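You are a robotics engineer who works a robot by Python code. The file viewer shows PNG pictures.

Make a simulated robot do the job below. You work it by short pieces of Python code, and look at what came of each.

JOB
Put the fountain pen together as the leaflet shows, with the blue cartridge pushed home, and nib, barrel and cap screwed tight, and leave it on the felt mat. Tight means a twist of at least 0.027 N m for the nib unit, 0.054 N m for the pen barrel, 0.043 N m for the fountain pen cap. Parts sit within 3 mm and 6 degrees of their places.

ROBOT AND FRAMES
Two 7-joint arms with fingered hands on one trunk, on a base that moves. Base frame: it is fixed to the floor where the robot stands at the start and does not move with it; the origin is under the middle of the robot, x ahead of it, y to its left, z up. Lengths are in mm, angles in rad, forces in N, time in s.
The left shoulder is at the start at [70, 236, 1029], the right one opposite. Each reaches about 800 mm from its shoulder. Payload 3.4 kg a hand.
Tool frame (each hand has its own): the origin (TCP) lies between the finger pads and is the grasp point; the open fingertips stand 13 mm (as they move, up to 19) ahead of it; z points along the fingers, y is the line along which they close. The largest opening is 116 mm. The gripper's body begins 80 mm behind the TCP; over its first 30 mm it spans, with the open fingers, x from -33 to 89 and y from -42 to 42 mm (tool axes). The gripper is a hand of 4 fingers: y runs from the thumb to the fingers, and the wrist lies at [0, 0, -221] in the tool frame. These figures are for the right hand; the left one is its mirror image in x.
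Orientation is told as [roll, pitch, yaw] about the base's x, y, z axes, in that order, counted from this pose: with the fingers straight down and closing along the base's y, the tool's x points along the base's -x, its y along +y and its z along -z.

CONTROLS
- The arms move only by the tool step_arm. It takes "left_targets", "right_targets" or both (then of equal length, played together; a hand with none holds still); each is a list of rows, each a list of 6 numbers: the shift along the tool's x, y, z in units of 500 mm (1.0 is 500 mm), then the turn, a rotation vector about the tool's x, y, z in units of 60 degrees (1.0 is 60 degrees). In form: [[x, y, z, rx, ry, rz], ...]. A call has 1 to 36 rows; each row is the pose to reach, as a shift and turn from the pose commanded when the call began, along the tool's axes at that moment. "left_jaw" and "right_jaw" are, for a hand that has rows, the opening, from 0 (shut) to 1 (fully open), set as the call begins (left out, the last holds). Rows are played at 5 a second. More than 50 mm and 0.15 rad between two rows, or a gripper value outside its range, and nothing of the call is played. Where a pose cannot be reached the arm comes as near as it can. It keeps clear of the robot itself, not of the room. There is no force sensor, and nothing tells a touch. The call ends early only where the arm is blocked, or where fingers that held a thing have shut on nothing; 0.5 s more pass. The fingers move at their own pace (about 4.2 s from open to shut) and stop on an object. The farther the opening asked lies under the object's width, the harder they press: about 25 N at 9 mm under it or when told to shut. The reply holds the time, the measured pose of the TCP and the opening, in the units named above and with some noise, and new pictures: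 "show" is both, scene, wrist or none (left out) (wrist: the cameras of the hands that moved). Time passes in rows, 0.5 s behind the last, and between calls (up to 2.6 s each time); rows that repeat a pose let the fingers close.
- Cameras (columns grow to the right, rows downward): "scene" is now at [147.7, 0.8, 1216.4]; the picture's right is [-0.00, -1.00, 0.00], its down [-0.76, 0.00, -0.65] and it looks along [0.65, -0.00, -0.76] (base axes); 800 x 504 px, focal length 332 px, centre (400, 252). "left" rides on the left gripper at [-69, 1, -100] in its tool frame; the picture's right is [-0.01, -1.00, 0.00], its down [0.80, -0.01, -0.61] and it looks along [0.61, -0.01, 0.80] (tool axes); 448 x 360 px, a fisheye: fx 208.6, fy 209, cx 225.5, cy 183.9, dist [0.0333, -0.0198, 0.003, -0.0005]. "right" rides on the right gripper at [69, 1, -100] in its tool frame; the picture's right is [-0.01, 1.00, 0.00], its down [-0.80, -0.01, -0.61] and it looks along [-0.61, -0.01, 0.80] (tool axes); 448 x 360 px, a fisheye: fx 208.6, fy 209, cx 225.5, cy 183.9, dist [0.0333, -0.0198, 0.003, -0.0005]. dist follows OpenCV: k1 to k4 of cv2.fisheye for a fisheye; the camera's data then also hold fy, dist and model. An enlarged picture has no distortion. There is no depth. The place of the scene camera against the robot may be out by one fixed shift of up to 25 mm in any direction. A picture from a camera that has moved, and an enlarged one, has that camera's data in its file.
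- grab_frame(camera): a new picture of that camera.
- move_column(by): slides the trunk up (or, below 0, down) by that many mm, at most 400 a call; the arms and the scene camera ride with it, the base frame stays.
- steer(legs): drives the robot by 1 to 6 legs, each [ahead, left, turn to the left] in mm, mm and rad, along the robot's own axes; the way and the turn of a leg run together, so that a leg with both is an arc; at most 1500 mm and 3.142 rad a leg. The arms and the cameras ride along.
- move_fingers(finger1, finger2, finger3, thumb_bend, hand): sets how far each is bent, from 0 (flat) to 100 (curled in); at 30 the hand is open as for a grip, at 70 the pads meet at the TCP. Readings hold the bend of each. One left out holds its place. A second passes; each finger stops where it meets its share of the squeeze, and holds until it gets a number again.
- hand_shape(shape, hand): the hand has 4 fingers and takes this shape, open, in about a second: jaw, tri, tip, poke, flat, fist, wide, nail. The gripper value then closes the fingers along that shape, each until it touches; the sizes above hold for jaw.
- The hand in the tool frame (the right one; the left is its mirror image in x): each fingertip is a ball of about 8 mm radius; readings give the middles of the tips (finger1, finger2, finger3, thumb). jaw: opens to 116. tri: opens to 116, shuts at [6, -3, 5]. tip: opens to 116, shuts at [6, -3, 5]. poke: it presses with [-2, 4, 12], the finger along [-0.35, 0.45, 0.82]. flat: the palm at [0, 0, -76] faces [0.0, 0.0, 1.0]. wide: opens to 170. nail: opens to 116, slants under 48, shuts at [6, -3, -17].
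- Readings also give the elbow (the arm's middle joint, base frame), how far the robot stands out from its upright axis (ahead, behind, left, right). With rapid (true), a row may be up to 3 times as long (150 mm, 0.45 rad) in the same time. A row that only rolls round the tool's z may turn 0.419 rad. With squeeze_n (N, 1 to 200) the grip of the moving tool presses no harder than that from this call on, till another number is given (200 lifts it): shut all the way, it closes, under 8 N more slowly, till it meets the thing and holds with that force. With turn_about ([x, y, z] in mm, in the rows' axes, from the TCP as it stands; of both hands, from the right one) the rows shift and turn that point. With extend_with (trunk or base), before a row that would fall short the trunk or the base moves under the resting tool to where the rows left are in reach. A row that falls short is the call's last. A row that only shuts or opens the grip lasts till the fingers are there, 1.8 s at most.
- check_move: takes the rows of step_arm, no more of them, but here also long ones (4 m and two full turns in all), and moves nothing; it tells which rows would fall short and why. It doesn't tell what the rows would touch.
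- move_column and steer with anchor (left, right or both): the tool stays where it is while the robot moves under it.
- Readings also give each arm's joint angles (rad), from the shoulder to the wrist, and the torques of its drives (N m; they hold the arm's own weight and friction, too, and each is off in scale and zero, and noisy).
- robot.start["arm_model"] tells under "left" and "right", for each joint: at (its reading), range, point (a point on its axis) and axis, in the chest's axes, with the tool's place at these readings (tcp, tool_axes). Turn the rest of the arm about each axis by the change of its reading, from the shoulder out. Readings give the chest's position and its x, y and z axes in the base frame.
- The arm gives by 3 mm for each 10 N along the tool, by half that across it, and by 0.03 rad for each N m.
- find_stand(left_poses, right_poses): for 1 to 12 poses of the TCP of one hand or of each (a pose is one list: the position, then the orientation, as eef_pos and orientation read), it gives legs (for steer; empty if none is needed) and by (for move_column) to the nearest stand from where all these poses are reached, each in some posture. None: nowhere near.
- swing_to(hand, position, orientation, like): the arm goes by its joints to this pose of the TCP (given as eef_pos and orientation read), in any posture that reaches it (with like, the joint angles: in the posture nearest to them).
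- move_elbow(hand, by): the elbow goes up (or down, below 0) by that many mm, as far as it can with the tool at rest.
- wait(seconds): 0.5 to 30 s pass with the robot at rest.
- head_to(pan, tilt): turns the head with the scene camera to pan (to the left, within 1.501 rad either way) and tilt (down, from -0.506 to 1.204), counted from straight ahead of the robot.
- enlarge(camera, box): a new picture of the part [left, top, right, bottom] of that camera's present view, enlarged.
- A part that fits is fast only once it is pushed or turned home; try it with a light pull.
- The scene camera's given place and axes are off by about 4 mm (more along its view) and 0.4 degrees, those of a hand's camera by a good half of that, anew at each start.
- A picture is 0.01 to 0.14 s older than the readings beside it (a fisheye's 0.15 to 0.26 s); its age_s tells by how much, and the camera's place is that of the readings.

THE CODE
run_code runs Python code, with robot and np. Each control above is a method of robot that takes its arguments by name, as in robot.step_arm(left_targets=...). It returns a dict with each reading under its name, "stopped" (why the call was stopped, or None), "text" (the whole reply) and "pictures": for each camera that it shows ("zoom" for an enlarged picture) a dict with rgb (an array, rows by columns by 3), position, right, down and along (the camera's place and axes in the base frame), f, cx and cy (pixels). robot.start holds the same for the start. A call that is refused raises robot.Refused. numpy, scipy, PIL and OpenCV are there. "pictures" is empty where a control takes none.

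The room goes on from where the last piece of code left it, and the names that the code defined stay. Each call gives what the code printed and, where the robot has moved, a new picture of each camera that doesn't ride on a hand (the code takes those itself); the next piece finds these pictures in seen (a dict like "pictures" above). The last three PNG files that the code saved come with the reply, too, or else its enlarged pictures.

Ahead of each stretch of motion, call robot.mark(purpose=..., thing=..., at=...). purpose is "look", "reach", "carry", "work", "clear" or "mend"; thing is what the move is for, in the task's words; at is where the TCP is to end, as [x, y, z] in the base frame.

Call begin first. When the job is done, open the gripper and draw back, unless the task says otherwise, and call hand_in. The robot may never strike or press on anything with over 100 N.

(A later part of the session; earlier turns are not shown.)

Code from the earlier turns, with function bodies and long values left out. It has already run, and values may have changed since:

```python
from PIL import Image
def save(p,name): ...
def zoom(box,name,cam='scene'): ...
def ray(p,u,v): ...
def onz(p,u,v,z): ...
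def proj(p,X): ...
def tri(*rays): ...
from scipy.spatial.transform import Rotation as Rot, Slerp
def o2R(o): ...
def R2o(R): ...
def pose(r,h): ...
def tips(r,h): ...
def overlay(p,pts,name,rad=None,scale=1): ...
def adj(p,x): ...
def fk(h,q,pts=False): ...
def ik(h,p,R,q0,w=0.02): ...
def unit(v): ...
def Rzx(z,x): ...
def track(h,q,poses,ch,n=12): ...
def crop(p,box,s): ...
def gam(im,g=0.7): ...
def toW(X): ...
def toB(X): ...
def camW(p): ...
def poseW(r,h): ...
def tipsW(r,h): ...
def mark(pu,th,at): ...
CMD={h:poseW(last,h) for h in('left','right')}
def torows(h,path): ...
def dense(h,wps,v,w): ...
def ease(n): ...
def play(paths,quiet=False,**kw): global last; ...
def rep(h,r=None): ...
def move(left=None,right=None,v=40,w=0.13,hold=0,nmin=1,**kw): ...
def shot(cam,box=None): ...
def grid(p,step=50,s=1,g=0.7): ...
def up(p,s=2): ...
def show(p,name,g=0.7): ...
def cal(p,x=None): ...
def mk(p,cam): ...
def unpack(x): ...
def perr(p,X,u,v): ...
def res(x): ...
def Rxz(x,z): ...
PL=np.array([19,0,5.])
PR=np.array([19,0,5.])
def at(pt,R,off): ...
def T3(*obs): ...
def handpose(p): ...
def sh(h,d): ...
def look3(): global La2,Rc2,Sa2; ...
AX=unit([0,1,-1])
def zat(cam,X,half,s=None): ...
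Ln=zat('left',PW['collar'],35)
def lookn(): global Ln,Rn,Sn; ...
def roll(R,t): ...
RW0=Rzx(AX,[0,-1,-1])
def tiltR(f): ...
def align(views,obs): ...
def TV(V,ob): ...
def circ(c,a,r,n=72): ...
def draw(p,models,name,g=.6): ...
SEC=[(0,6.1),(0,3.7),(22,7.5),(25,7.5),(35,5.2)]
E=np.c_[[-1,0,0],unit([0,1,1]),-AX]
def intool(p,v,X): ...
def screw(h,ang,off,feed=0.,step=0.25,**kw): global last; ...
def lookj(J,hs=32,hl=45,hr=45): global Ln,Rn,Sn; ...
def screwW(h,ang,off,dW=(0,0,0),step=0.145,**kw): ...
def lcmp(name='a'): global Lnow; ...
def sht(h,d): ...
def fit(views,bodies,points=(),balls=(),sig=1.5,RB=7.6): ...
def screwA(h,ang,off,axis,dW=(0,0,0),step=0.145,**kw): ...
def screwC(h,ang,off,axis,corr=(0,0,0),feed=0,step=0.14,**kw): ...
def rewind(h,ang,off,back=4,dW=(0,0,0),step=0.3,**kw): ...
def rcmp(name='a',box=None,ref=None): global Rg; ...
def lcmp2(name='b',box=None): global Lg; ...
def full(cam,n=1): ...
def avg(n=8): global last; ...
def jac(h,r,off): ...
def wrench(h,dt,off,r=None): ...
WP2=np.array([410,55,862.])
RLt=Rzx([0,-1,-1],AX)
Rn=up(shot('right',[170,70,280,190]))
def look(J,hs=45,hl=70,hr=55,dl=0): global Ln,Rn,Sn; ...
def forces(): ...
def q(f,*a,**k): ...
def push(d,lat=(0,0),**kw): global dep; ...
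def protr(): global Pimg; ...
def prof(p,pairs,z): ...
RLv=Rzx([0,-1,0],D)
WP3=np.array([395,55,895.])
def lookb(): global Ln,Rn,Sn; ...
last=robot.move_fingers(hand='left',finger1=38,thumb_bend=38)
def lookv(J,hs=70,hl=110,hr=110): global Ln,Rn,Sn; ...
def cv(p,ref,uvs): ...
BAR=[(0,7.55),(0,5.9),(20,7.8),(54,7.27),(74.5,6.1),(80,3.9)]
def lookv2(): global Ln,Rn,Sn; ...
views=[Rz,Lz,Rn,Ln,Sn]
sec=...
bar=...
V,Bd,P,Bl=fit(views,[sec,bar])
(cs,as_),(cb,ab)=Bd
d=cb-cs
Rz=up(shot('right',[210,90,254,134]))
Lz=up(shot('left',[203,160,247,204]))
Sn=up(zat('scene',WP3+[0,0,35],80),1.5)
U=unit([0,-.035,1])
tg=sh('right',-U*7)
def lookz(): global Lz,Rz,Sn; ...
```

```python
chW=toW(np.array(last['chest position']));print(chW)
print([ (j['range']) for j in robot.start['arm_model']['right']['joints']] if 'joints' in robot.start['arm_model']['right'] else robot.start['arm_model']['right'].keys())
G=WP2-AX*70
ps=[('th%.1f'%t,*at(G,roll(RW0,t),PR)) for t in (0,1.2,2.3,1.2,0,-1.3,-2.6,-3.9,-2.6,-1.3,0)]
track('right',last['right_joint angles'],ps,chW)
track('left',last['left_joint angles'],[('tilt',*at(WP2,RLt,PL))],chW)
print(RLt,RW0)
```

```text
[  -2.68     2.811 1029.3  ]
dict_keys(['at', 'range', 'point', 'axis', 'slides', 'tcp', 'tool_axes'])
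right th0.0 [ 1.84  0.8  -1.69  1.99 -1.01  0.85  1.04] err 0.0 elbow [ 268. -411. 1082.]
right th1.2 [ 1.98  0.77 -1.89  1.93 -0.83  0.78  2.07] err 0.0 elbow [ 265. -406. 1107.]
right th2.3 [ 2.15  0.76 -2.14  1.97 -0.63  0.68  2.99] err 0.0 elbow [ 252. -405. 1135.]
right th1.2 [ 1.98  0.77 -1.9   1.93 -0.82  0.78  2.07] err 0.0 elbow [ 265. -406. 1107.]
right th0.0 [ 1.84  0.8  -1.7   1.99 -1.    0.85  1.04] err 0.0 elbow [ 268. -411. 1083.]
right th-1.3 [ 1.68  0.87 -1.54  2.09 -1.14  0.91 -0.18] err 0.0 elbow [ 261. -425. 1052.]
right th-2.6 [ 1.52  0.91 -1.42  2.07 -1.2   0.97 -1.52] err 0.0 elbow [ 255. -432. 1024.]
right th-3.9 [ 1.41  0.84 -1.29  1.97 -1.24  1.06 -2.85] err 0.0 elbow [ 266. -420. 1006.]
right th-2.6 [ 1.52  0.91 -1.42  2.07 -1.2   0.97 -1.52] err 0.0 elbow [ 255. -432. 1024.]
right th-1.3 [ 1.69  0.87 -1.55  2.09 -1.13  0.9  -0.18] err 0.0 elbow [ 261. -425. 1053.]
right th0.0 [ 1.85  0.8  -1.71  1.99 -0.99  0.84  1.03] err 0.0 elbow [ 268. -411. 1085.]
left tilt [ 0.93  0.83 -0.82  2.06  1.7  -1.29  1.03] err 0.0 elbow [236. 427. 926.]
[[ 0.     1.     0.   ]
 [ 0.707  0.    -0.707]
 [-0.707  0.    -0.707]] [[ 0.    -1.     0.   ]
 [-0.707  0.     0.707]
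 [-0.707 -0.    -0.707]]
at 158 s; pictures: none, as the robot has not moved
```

```python
def rx(a): return Rot.from_rotvec([a,0,0]).as_matrix()
ph0=0.035
pR0=CMD['right'][0]+CMD['right'][1]@PR;R0r=CMD['right'][1]
u0=np.array([0,-np.sin(ph0),np.cos(ph0)]);d0=(pR0-WP3)@u0;lat0=pR0-WP3-u0*d0;print(d0,lat0)
slr=Slerp([0,1],Rot.from_matrix([R0r,RW0]))
Lp=[CMD['left']];Rp=[CMD['right']]
for f in ease(9):
    ph=ph0+f*(np.pi/4-ph0);u=np.array([0,-np.sin(ph),np.cos(ph)]);n_=np.array([0,-np.cos(ph),-np.sin(ph)])
    pl=WP3+(WP2-WP3)*f
    Lp.append(at(pl,rx(ph-ph0)@RLv,PL))
    Rp.append(at(pl+u*(d0+(70-d0)*f)+n_*10*max(0,np.sin(np.pi*f))**.7+lat0*[1,1-f,1-f],slr(f).as_matrix(),PR))
print(Lp[-1],Rp[-1])
mark('reach','pen barrel',Rp[-1][0])
play({'left':Lp,'right':Rp},right_jaw=0.27)
Rn=zat('right',WP2-AX*50,70);Sn=up(zat('scene',WP2-AX*35,75),1.5);Ln=zat('left',WP2-AX*30,100)
show(Rn,'a',.6);show(Sn,'b',.6);show(Ln,'c',.6)
```

```text
28.91271065086524 [2.445 1.249 0.044]
(array([410.   ,  45.7  , 879.307]), array([[ 0.   ,  1.   ,  0.   ],
       [ 0.682,  0.   , -0.731],
       [-0.731,  0.   , -0.682]])) (array([412.445,  15.402, 928.468]), array([[ 0.   , -1.   ,  0.   ],
       [-0.707, -0.   ,  0.707],
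       [-0.707, -0.   , -0.707]]))
["left joints allow a turn about the tool's z of: [4.014, -1.92]", "right joints allow a turn about the tool's z of: [2.793, -4.189]"]
left p [409.9  45.3 879.6] err [-0.1 -0.4  0.3] [-0.001  0.001  0.   ] gap 91.8 bend [39.0, 68.0, 68.0, 38.0] 
  tips [[-19.5, 52.5, 3.8], [18.4, 11.2, 4.8], [19.2, -10.8, 4.8], [-18.9, -54.4, 5.4]] 
  q [0.915, 0.853, -0.815, 2.072, 1.724, -1.25, 1.014] tq [10.26, 1.67, 5.4, 1.34, 0.23, 0.59, 0.06] chest z 1029.8
right p [411.5  14.5 928.2] err [-1.  -0.9 -0.3] [ 0.001  0.001 -0.004] gap 31.8 bend [59.0, 59.0, 59.0, 59.0] 
  tips [[19.1, 24.3, 3.3], [-18.7, 24.2, 5.6], [-19.3, -23.9, 5.7], [17.6, -23.8, 5.1]] 
  q [1.88, 0.808, -1.731, 2.004, -0.979, 0.833, 1.028] tq [10.09, -0.6, 6.43, -0.73, 0.21, -0.35, 0.04] chest z 1029.8
at 162 s; pictures: scene, a.png, b.png, c.png
```

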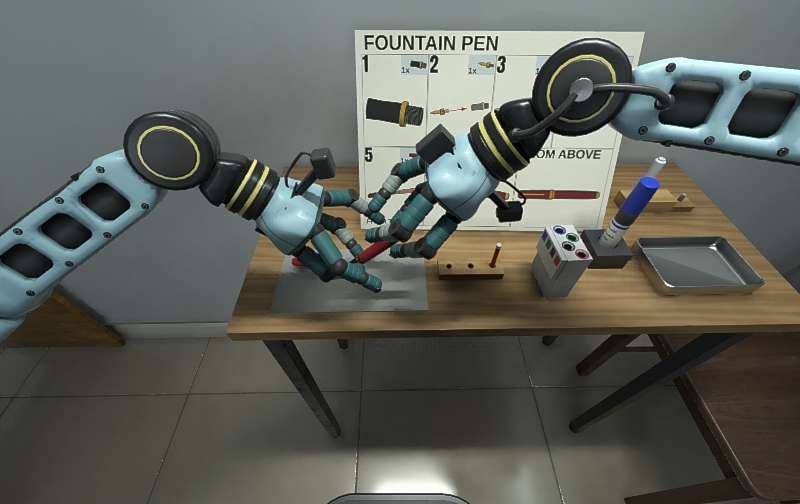

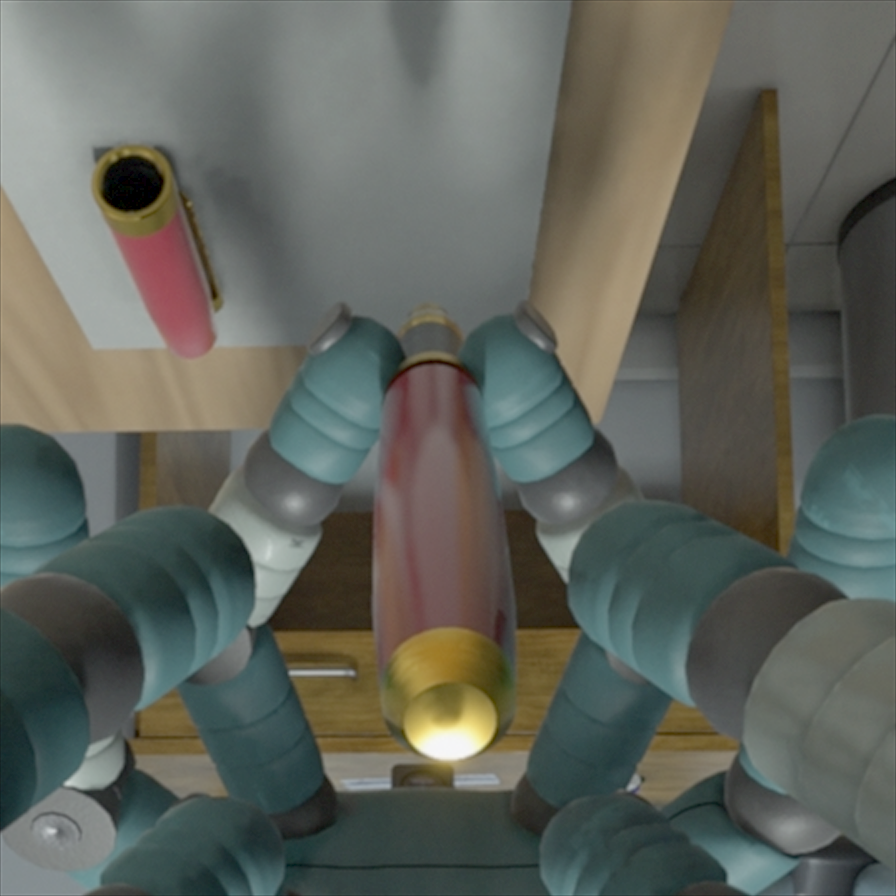

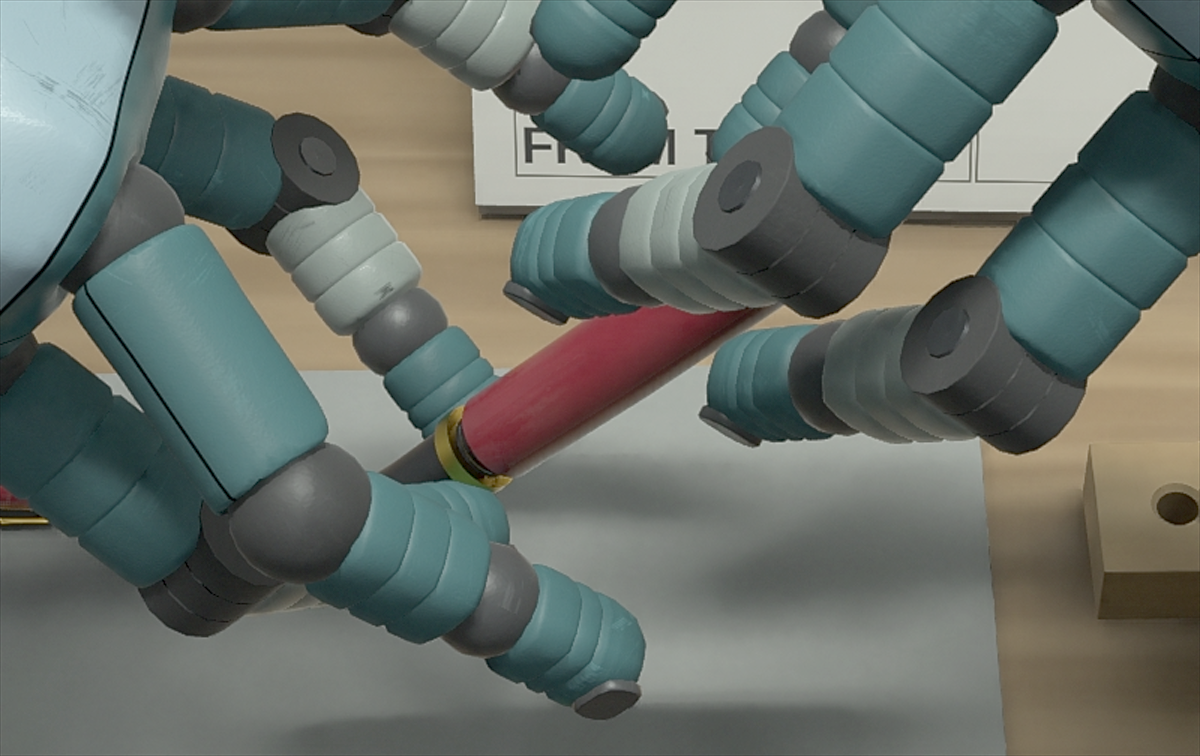

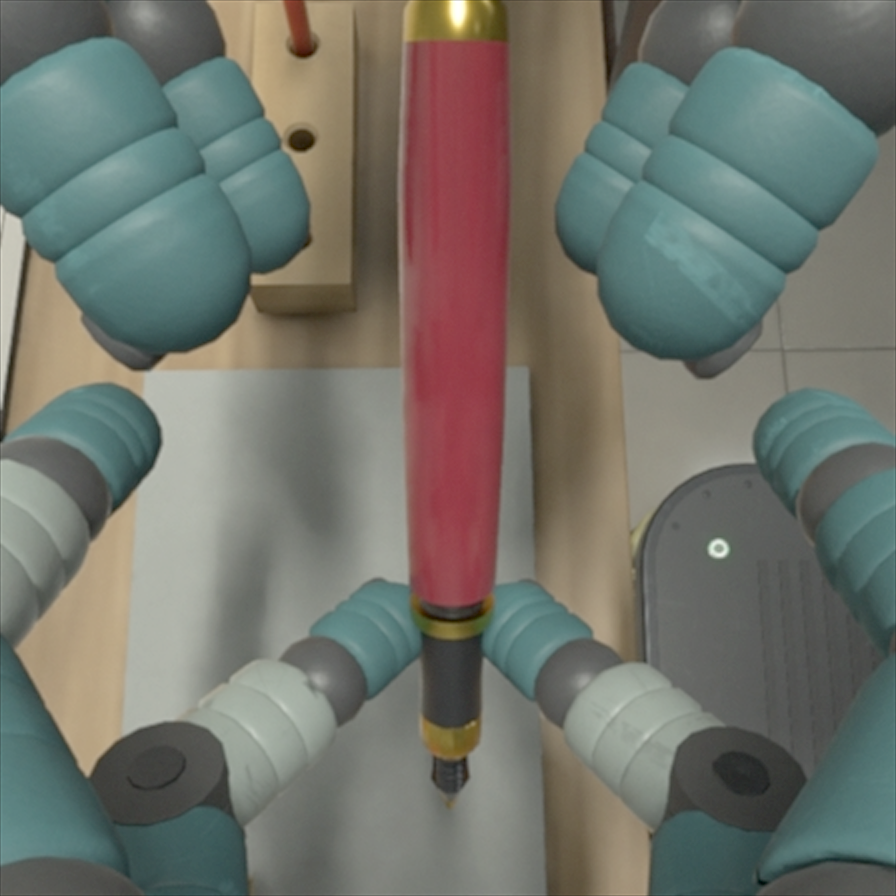

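```python
views=[Rn,Sn,Ln]
g=28.75
pen=(WP2-AX*12,-AX,[(0,80,3.9,[(404,721),(497,721),(450,683),(450,759)]),(0,74.5,6.1,[(384,690),(400,648),(446,627),(492,646),(510,688)]),(0,0,7.55,[(390,385),(410,367),(432,362),(455,367),(475,384)]),
 (1,'side',7.8,[(520,363),(560,337),(580,433),(630,402)]),(1,0,7.55,[(467,403),(464,430),(478,460),(505,475)]),(1,22-g,7.5,[(436,425),(440,462),(462,483)]),
 (2,74.5,6.1,[(410,41),(456,40),(500,41)]),(2,0,7.55,[(411,597),(430,605),(453,607),(478,604),(494,596)]),(2,'side',7.8,[(403,420),(504,420),(406,500),(500,500)]),(2,'side',7.2,[(398,200),(510,200)]),(2,22-g,7.5,[(425,633),(453,640),(482,632)]),(2,-g,6.1,[(430,724),(451,729),(473,724)])])
G=WP2-AX*70;e2=E[:,1]
balls=[(G+[24,0,0],[(0,[(253,580),(240,535),(215,514),(248,618)]),(2,[(310,215),(300,175),(295,258),(265,273)])]),
 (G+[-24,0,0],[(0,[(569,580),(582,532),(610,508),(577,620)]),(2,[(556,215),(565,177),(570,258),(595,274)]),(1,[(707,385),(716,352),(740,331)])]),
 (G+e2*38+[24,0,0],[(2,[(250,280),(235,322),(180,352),(120,337)]),(1,[(532,35),(550,68),(585,80),(620,68)])]),
 (G+e2*38+[-24,0,0],[(2,[(598,285),(615,328),(670,358),(730,345)]),(1,[(511,260),(520,225),(548,204)]),(0,[(541,870),(560,820),(600,797)])])]
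V,Bd,P,Bl=fit(views,[pen],balls=balls)
(cb,ab),=Bd;print(cb,ab,ab@E);print(Bl)
mid=(Bl[0]+Bl[1])/2;b=(mid-cb)@ab;X=cb+ab*b;print('b',b,'axis-mid in E',(X-mid)@E)
print('tool coords: mid',intool(Rn,V[0],mid),'axis pt',intool(Rn,V[0],X),'axis in tool',ab@handpose(Rn)[1])
print('left tool: mouth',intool(Ln,V[2],cb),'axis',ab@handpose(Ln)[1])
```

```text
rms mm 0.241 max 0.73 at 16 cam shifts [ 0.3  2.  -1.9 -1.5 -1.5  1.5  0.8 -0.1  0.1]
[410.185  46.258 871.653] [ 0.006 -0.704  0.71 ] [-0.006  0.004  1.   ]
[[436.923   4.572 910.333]
 [389.806   3.912 909.909]
 [436.535  29.956 936.398]
 [389.859  30.224 936.429]]
b 56.917282979541255 axis-mid in E [2.862 2.737 0.005]
tool coords: mid [19.836  0.078  2.974] axis pt [17.11   2.951  2.968] axis in tool [-0.002 -0.004 -1.   ]
left tool: mouth [ 6.997 -0.427  2.572] axis [-1.     0.006  0.03 ]
at 162 s; pictures: none, as the robot has not moved
```

```python
tg=sh('right',E@[2.8,2.9,0]);mark('reach','pen barrel',tg[0])
q(move,right=[tg],v=5)
base={h:np.array(last[h+'_joint torques']) for h in('left','right')}
LBOX=[165,60,285,230];RBOX=[160,70,290,200]
Lg0=up(shot('left',[140,60,310,230]));Rg0=up(shot('right',RBOX));LBOX=[140,60,310,230]
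move(right=[CMD['right']],right_jaw=0,squeeze_n=10)
print(forces())
rcmp('a');lcmp2('b')
```

```text
["right joints allow a turn about the tool's z of: [2.793, -4.189]"]
right p [409.2  16.9 929.6] err [-0.4 -0.6 -0.9] [ 0.001  0.002 -0.003] gap 6.0 bend [66.0, 71.0, 71.0, 67.0] 
  tips [[19.0, 14.2, 4.2], [-19.8, 6.0, 3.4], [-18.7, -4.9, 4.0], [17.1, -11.3, 4.2]] 
  q [1.885, 0.799, -1.731, 2.007, -0.981, 0.827, 1.042] tq [9.53, -0.23, 6.66, -0.6, 0.23, -0.38, -0.01] chest z 1029.8
(array([ 0.325,  0.937,  1.746,  0.043, -0.001,  0.03 ]), array([ 0.026,  0.425, -0.345, -0.003, -0.004, -0.047]))
at 165 s; pictures: scene, a.png, b.png
```

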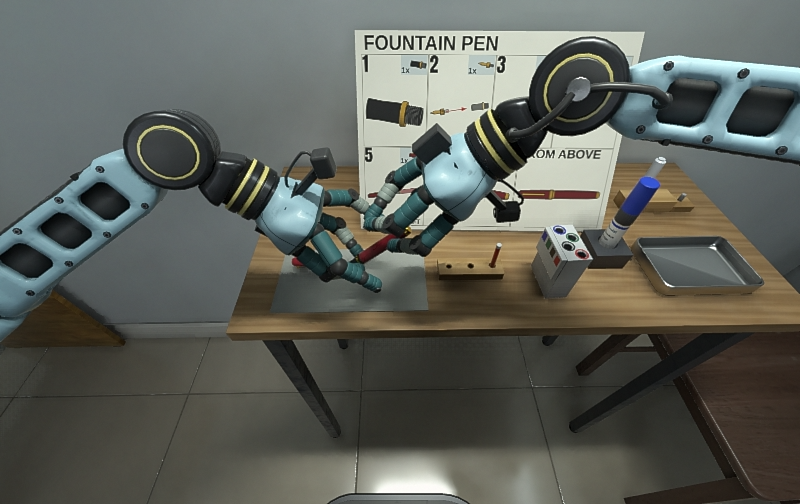

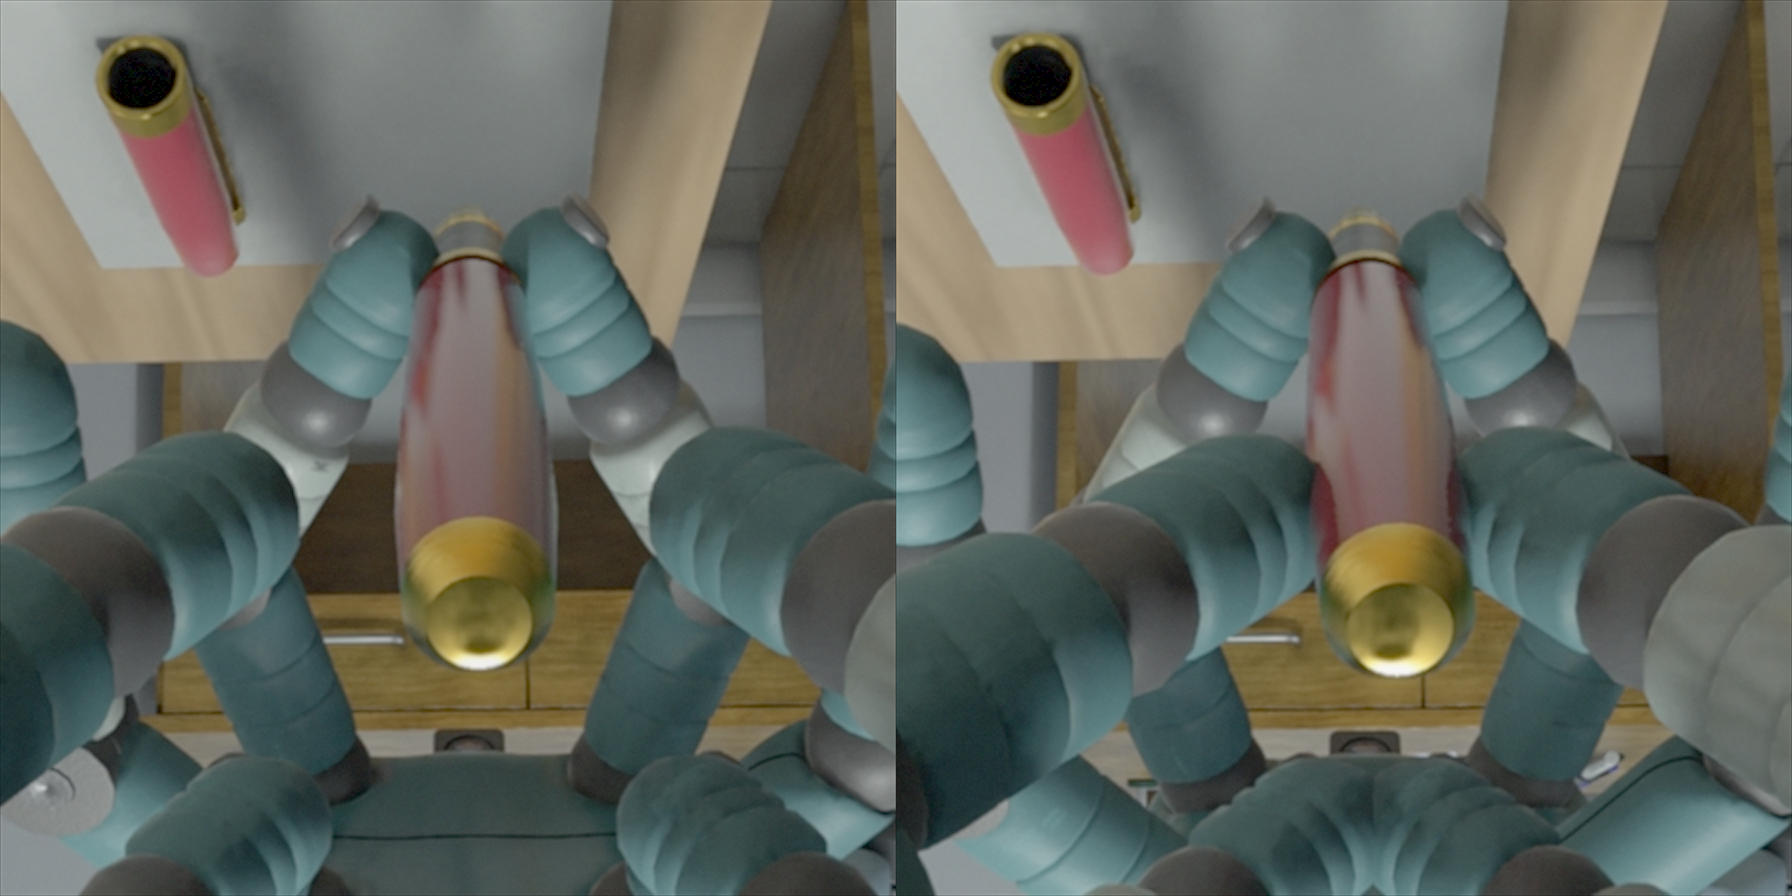

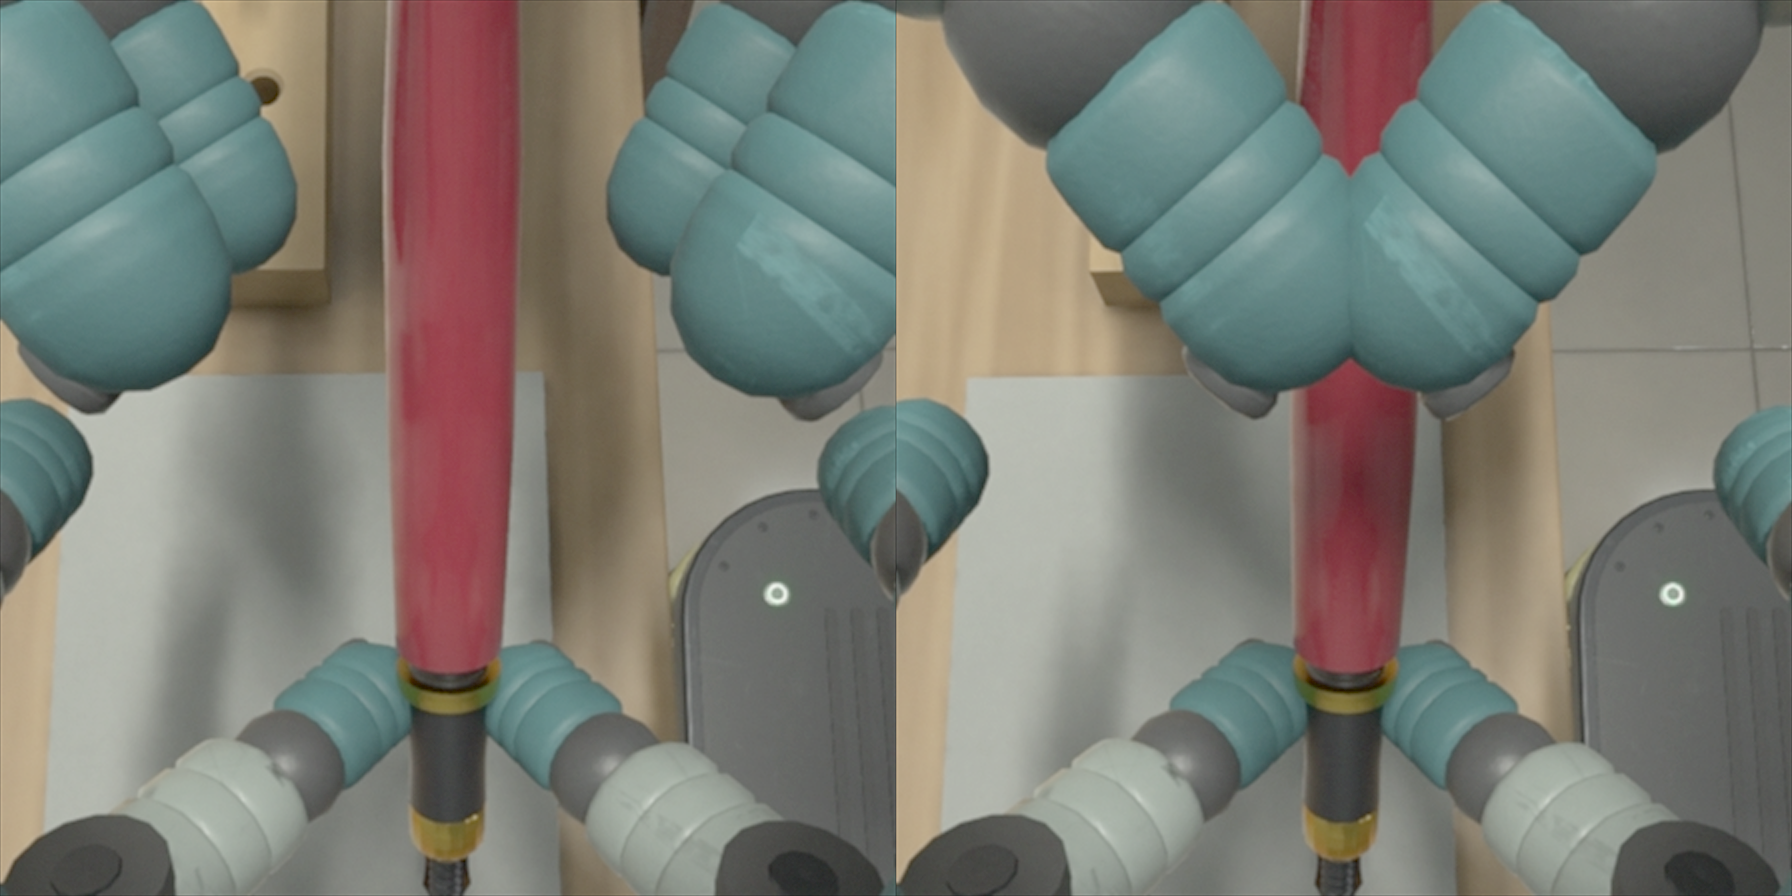

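```python
OFFB=np.array([18.3,1.4,5])
JB=[203,165,247,209]
Lj0=up(shot('left',JB))
c=CMD['right'][0]+CMD['right'][1]@OFFB
mark('work','pen barrel',at(c,roll(CMD['right'][1],2.3),OFFB)[0])
screwC('right',2.3,OFFB,AX,corr=np.array([1.2,0,0])+AX*1.2,feed=.45)
TH=2.3;turned=2.3
print(forces())
def jc(name='c'):
    global Lj
    Lj=up(shot('left',JB));Image.fromarray(gam(np.hstack([Lj0['rgb'],Lj['rgb']]),.5)).save(name+'.png')
rcmp('a');lcmp2('b');jc()
```

```text
["right joints allow a turn about the tool's z of: [0.524, -6.283]"]
right p [420.2  -4.3 906.7] err [-2.  -0.6 -0.4] [0.002 0.001 0.002] gap 6.2 bend [66.0, 71.0, 71.0, 67.0] 
  tips [[19.0, 14.2, 4.2], [-19.8, 6.0, 3.4], [-18.7, -4.9, 4.0], [17.1, -11.3, 4.2]] 
  q [2.218, 0.738, -2.192, 1.993, -0.564, 0.641, 2.955] tq [9.4, -0.78, 5.76, -0.69, 0.3, -0.25, 0.07] chest z 1029.0
(array([-1.485,  1.171,  0.685,  0.017, -0.004,  0.007]), array([ 0.074, -0.838,  0.038, -0.004,  0.013,  0.059]))
at 169 s; pictures: scene, a.png, b.png, c.png
```

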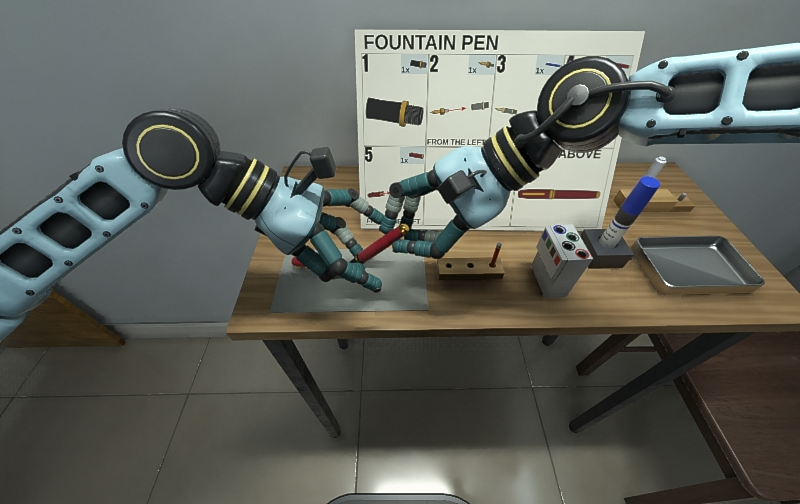

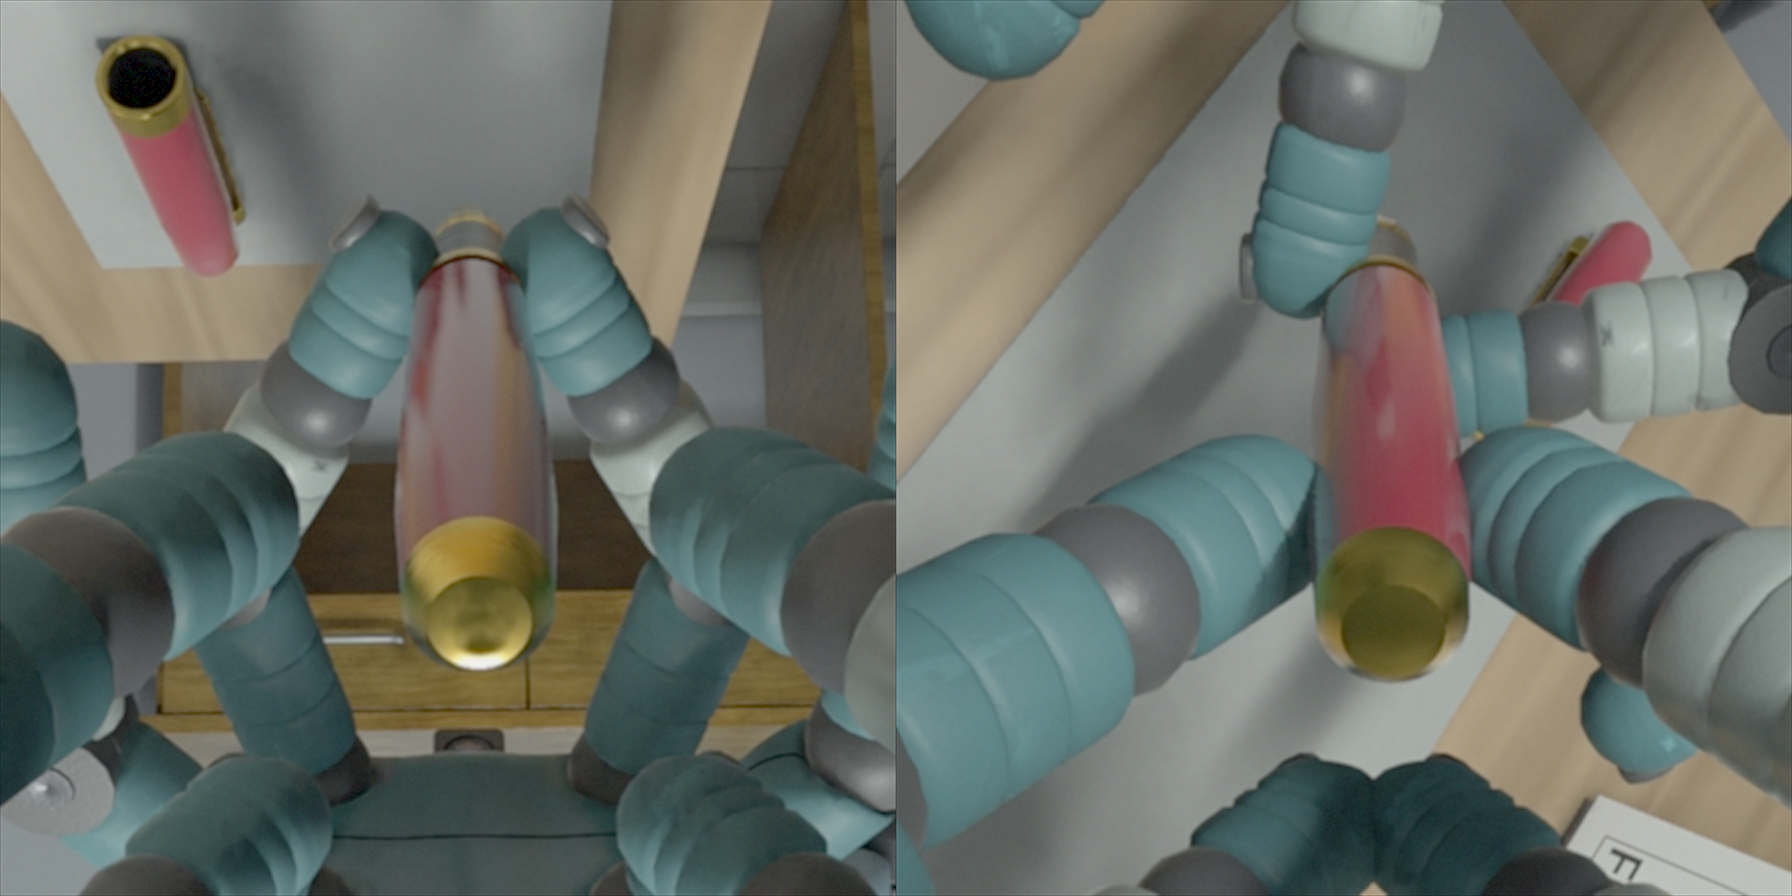

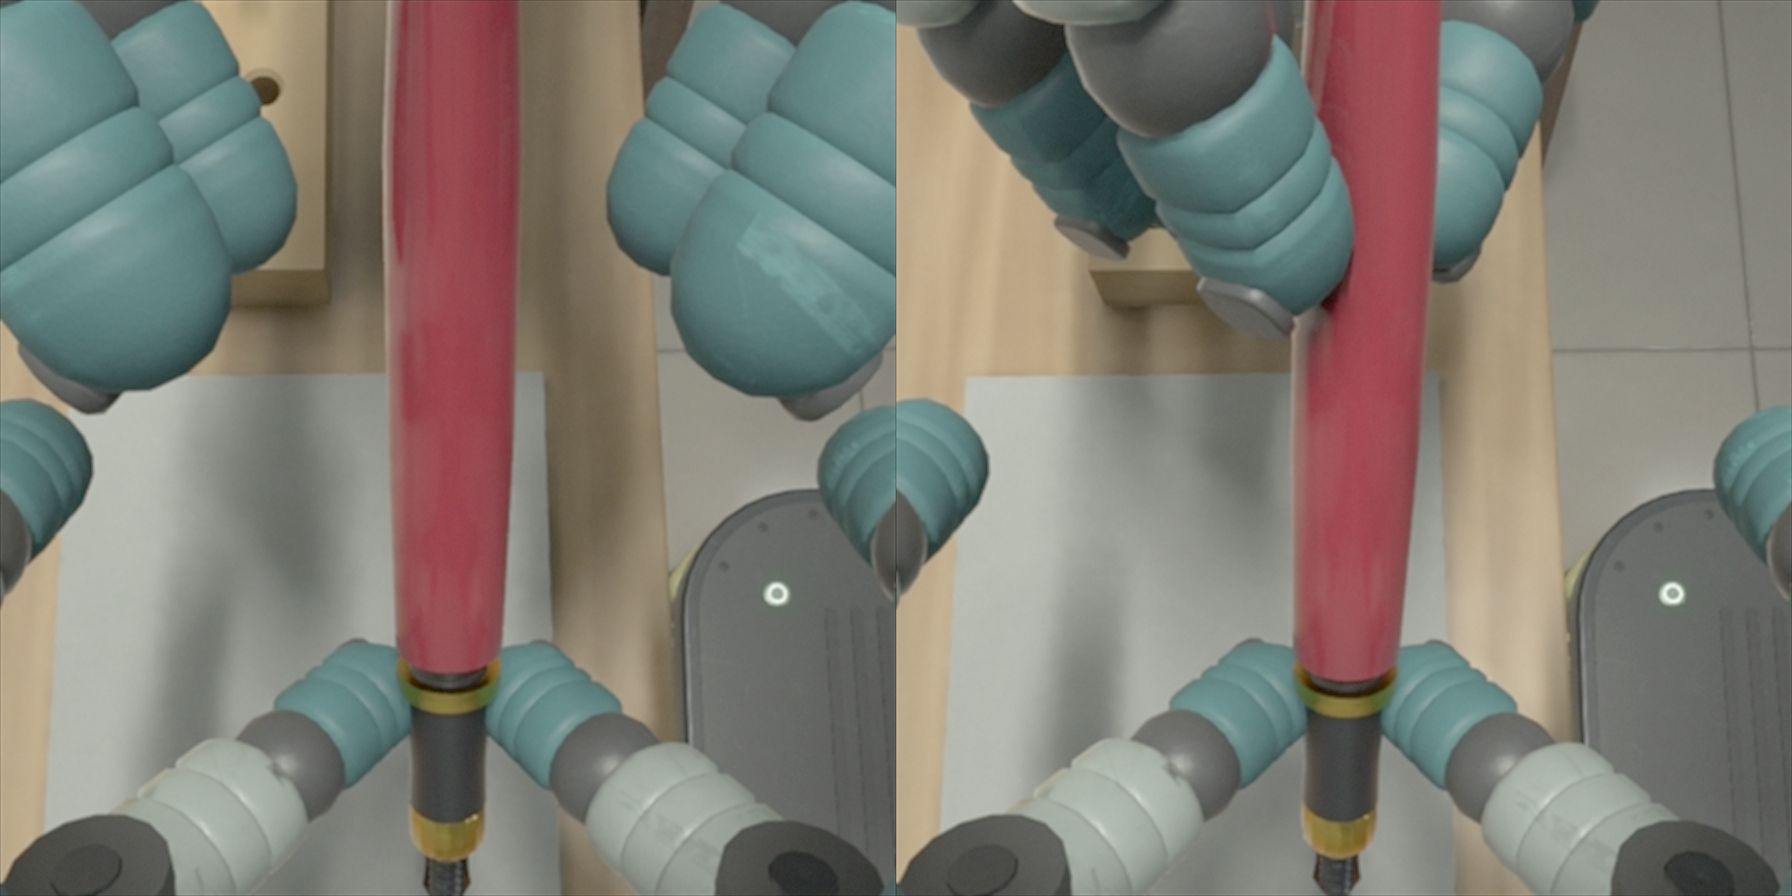

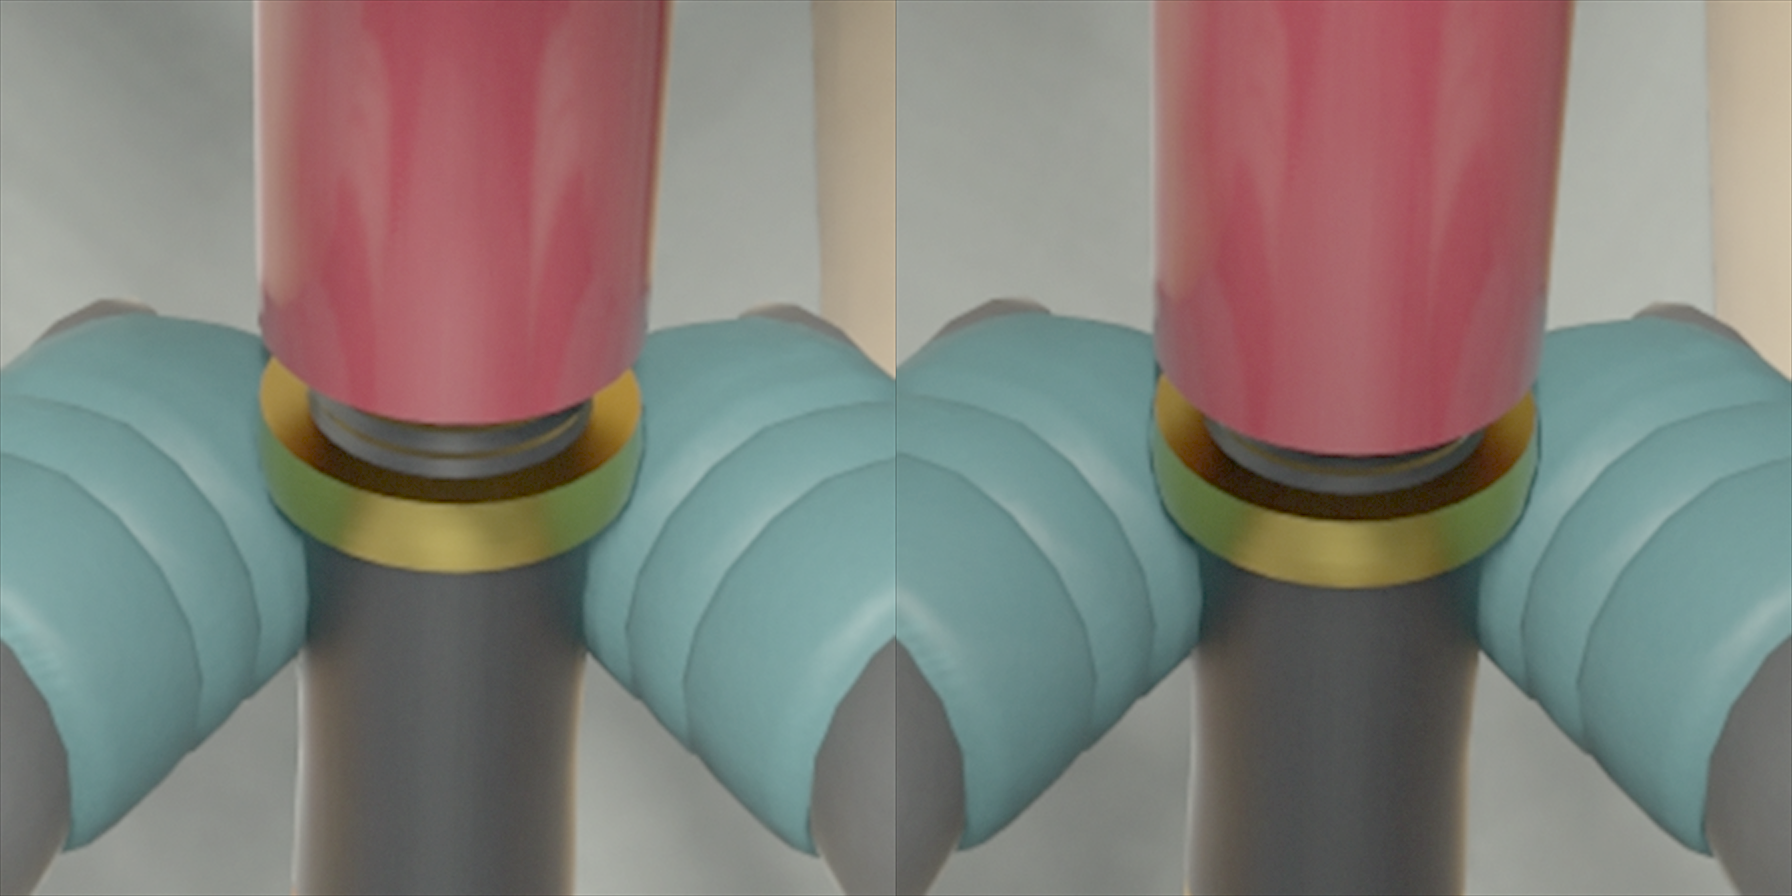

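```python
def cen(): return CMD['right'][0]+CMD['right'][1]@OFFB
def back(to,dW=(0,0,0),jaw=0.25,thing='pen barrel'):
    global TH
    mark('reach',thing,at(cen()+dW,roll(CMD['right'][1],to-TH),OFFB)[0])
    q(move,right=[CMD['right']],right_jaw=jaw)
    rewind('right',to-TH,OFFB,back=0,dW=dW);TH=to
back(-3.9,dW=-AX*.6)
rcmp('a');lcmp2('b');jc()
```

```text
["right joints allow a turn about the tool's z of: [6.283, -0.175]"]
right p [420.2  -6.2 904.9] err [-0.8 -1.4 -1.9] [-0.004 -0.005  0.001] gap 28.7 bend [60.0, 61.0, 60.0, 60.0] 
  tips [[19.9, 22.3, 4.4], [-19.0, 21.6, 3.9], [-19.5, -22.5, 4.1], [17.7, -22.1, 4.3]] 
  q [1.452, 0.853, -1.326, 2.0, -1.23, 1.037, -2.833] tq [9.42, 0.17, 6.74, 0.55, 0.28, -0.4, 0.02] chest z 1028.1
at 175 s; pictures: scene, a.png, b.png, c.png
```

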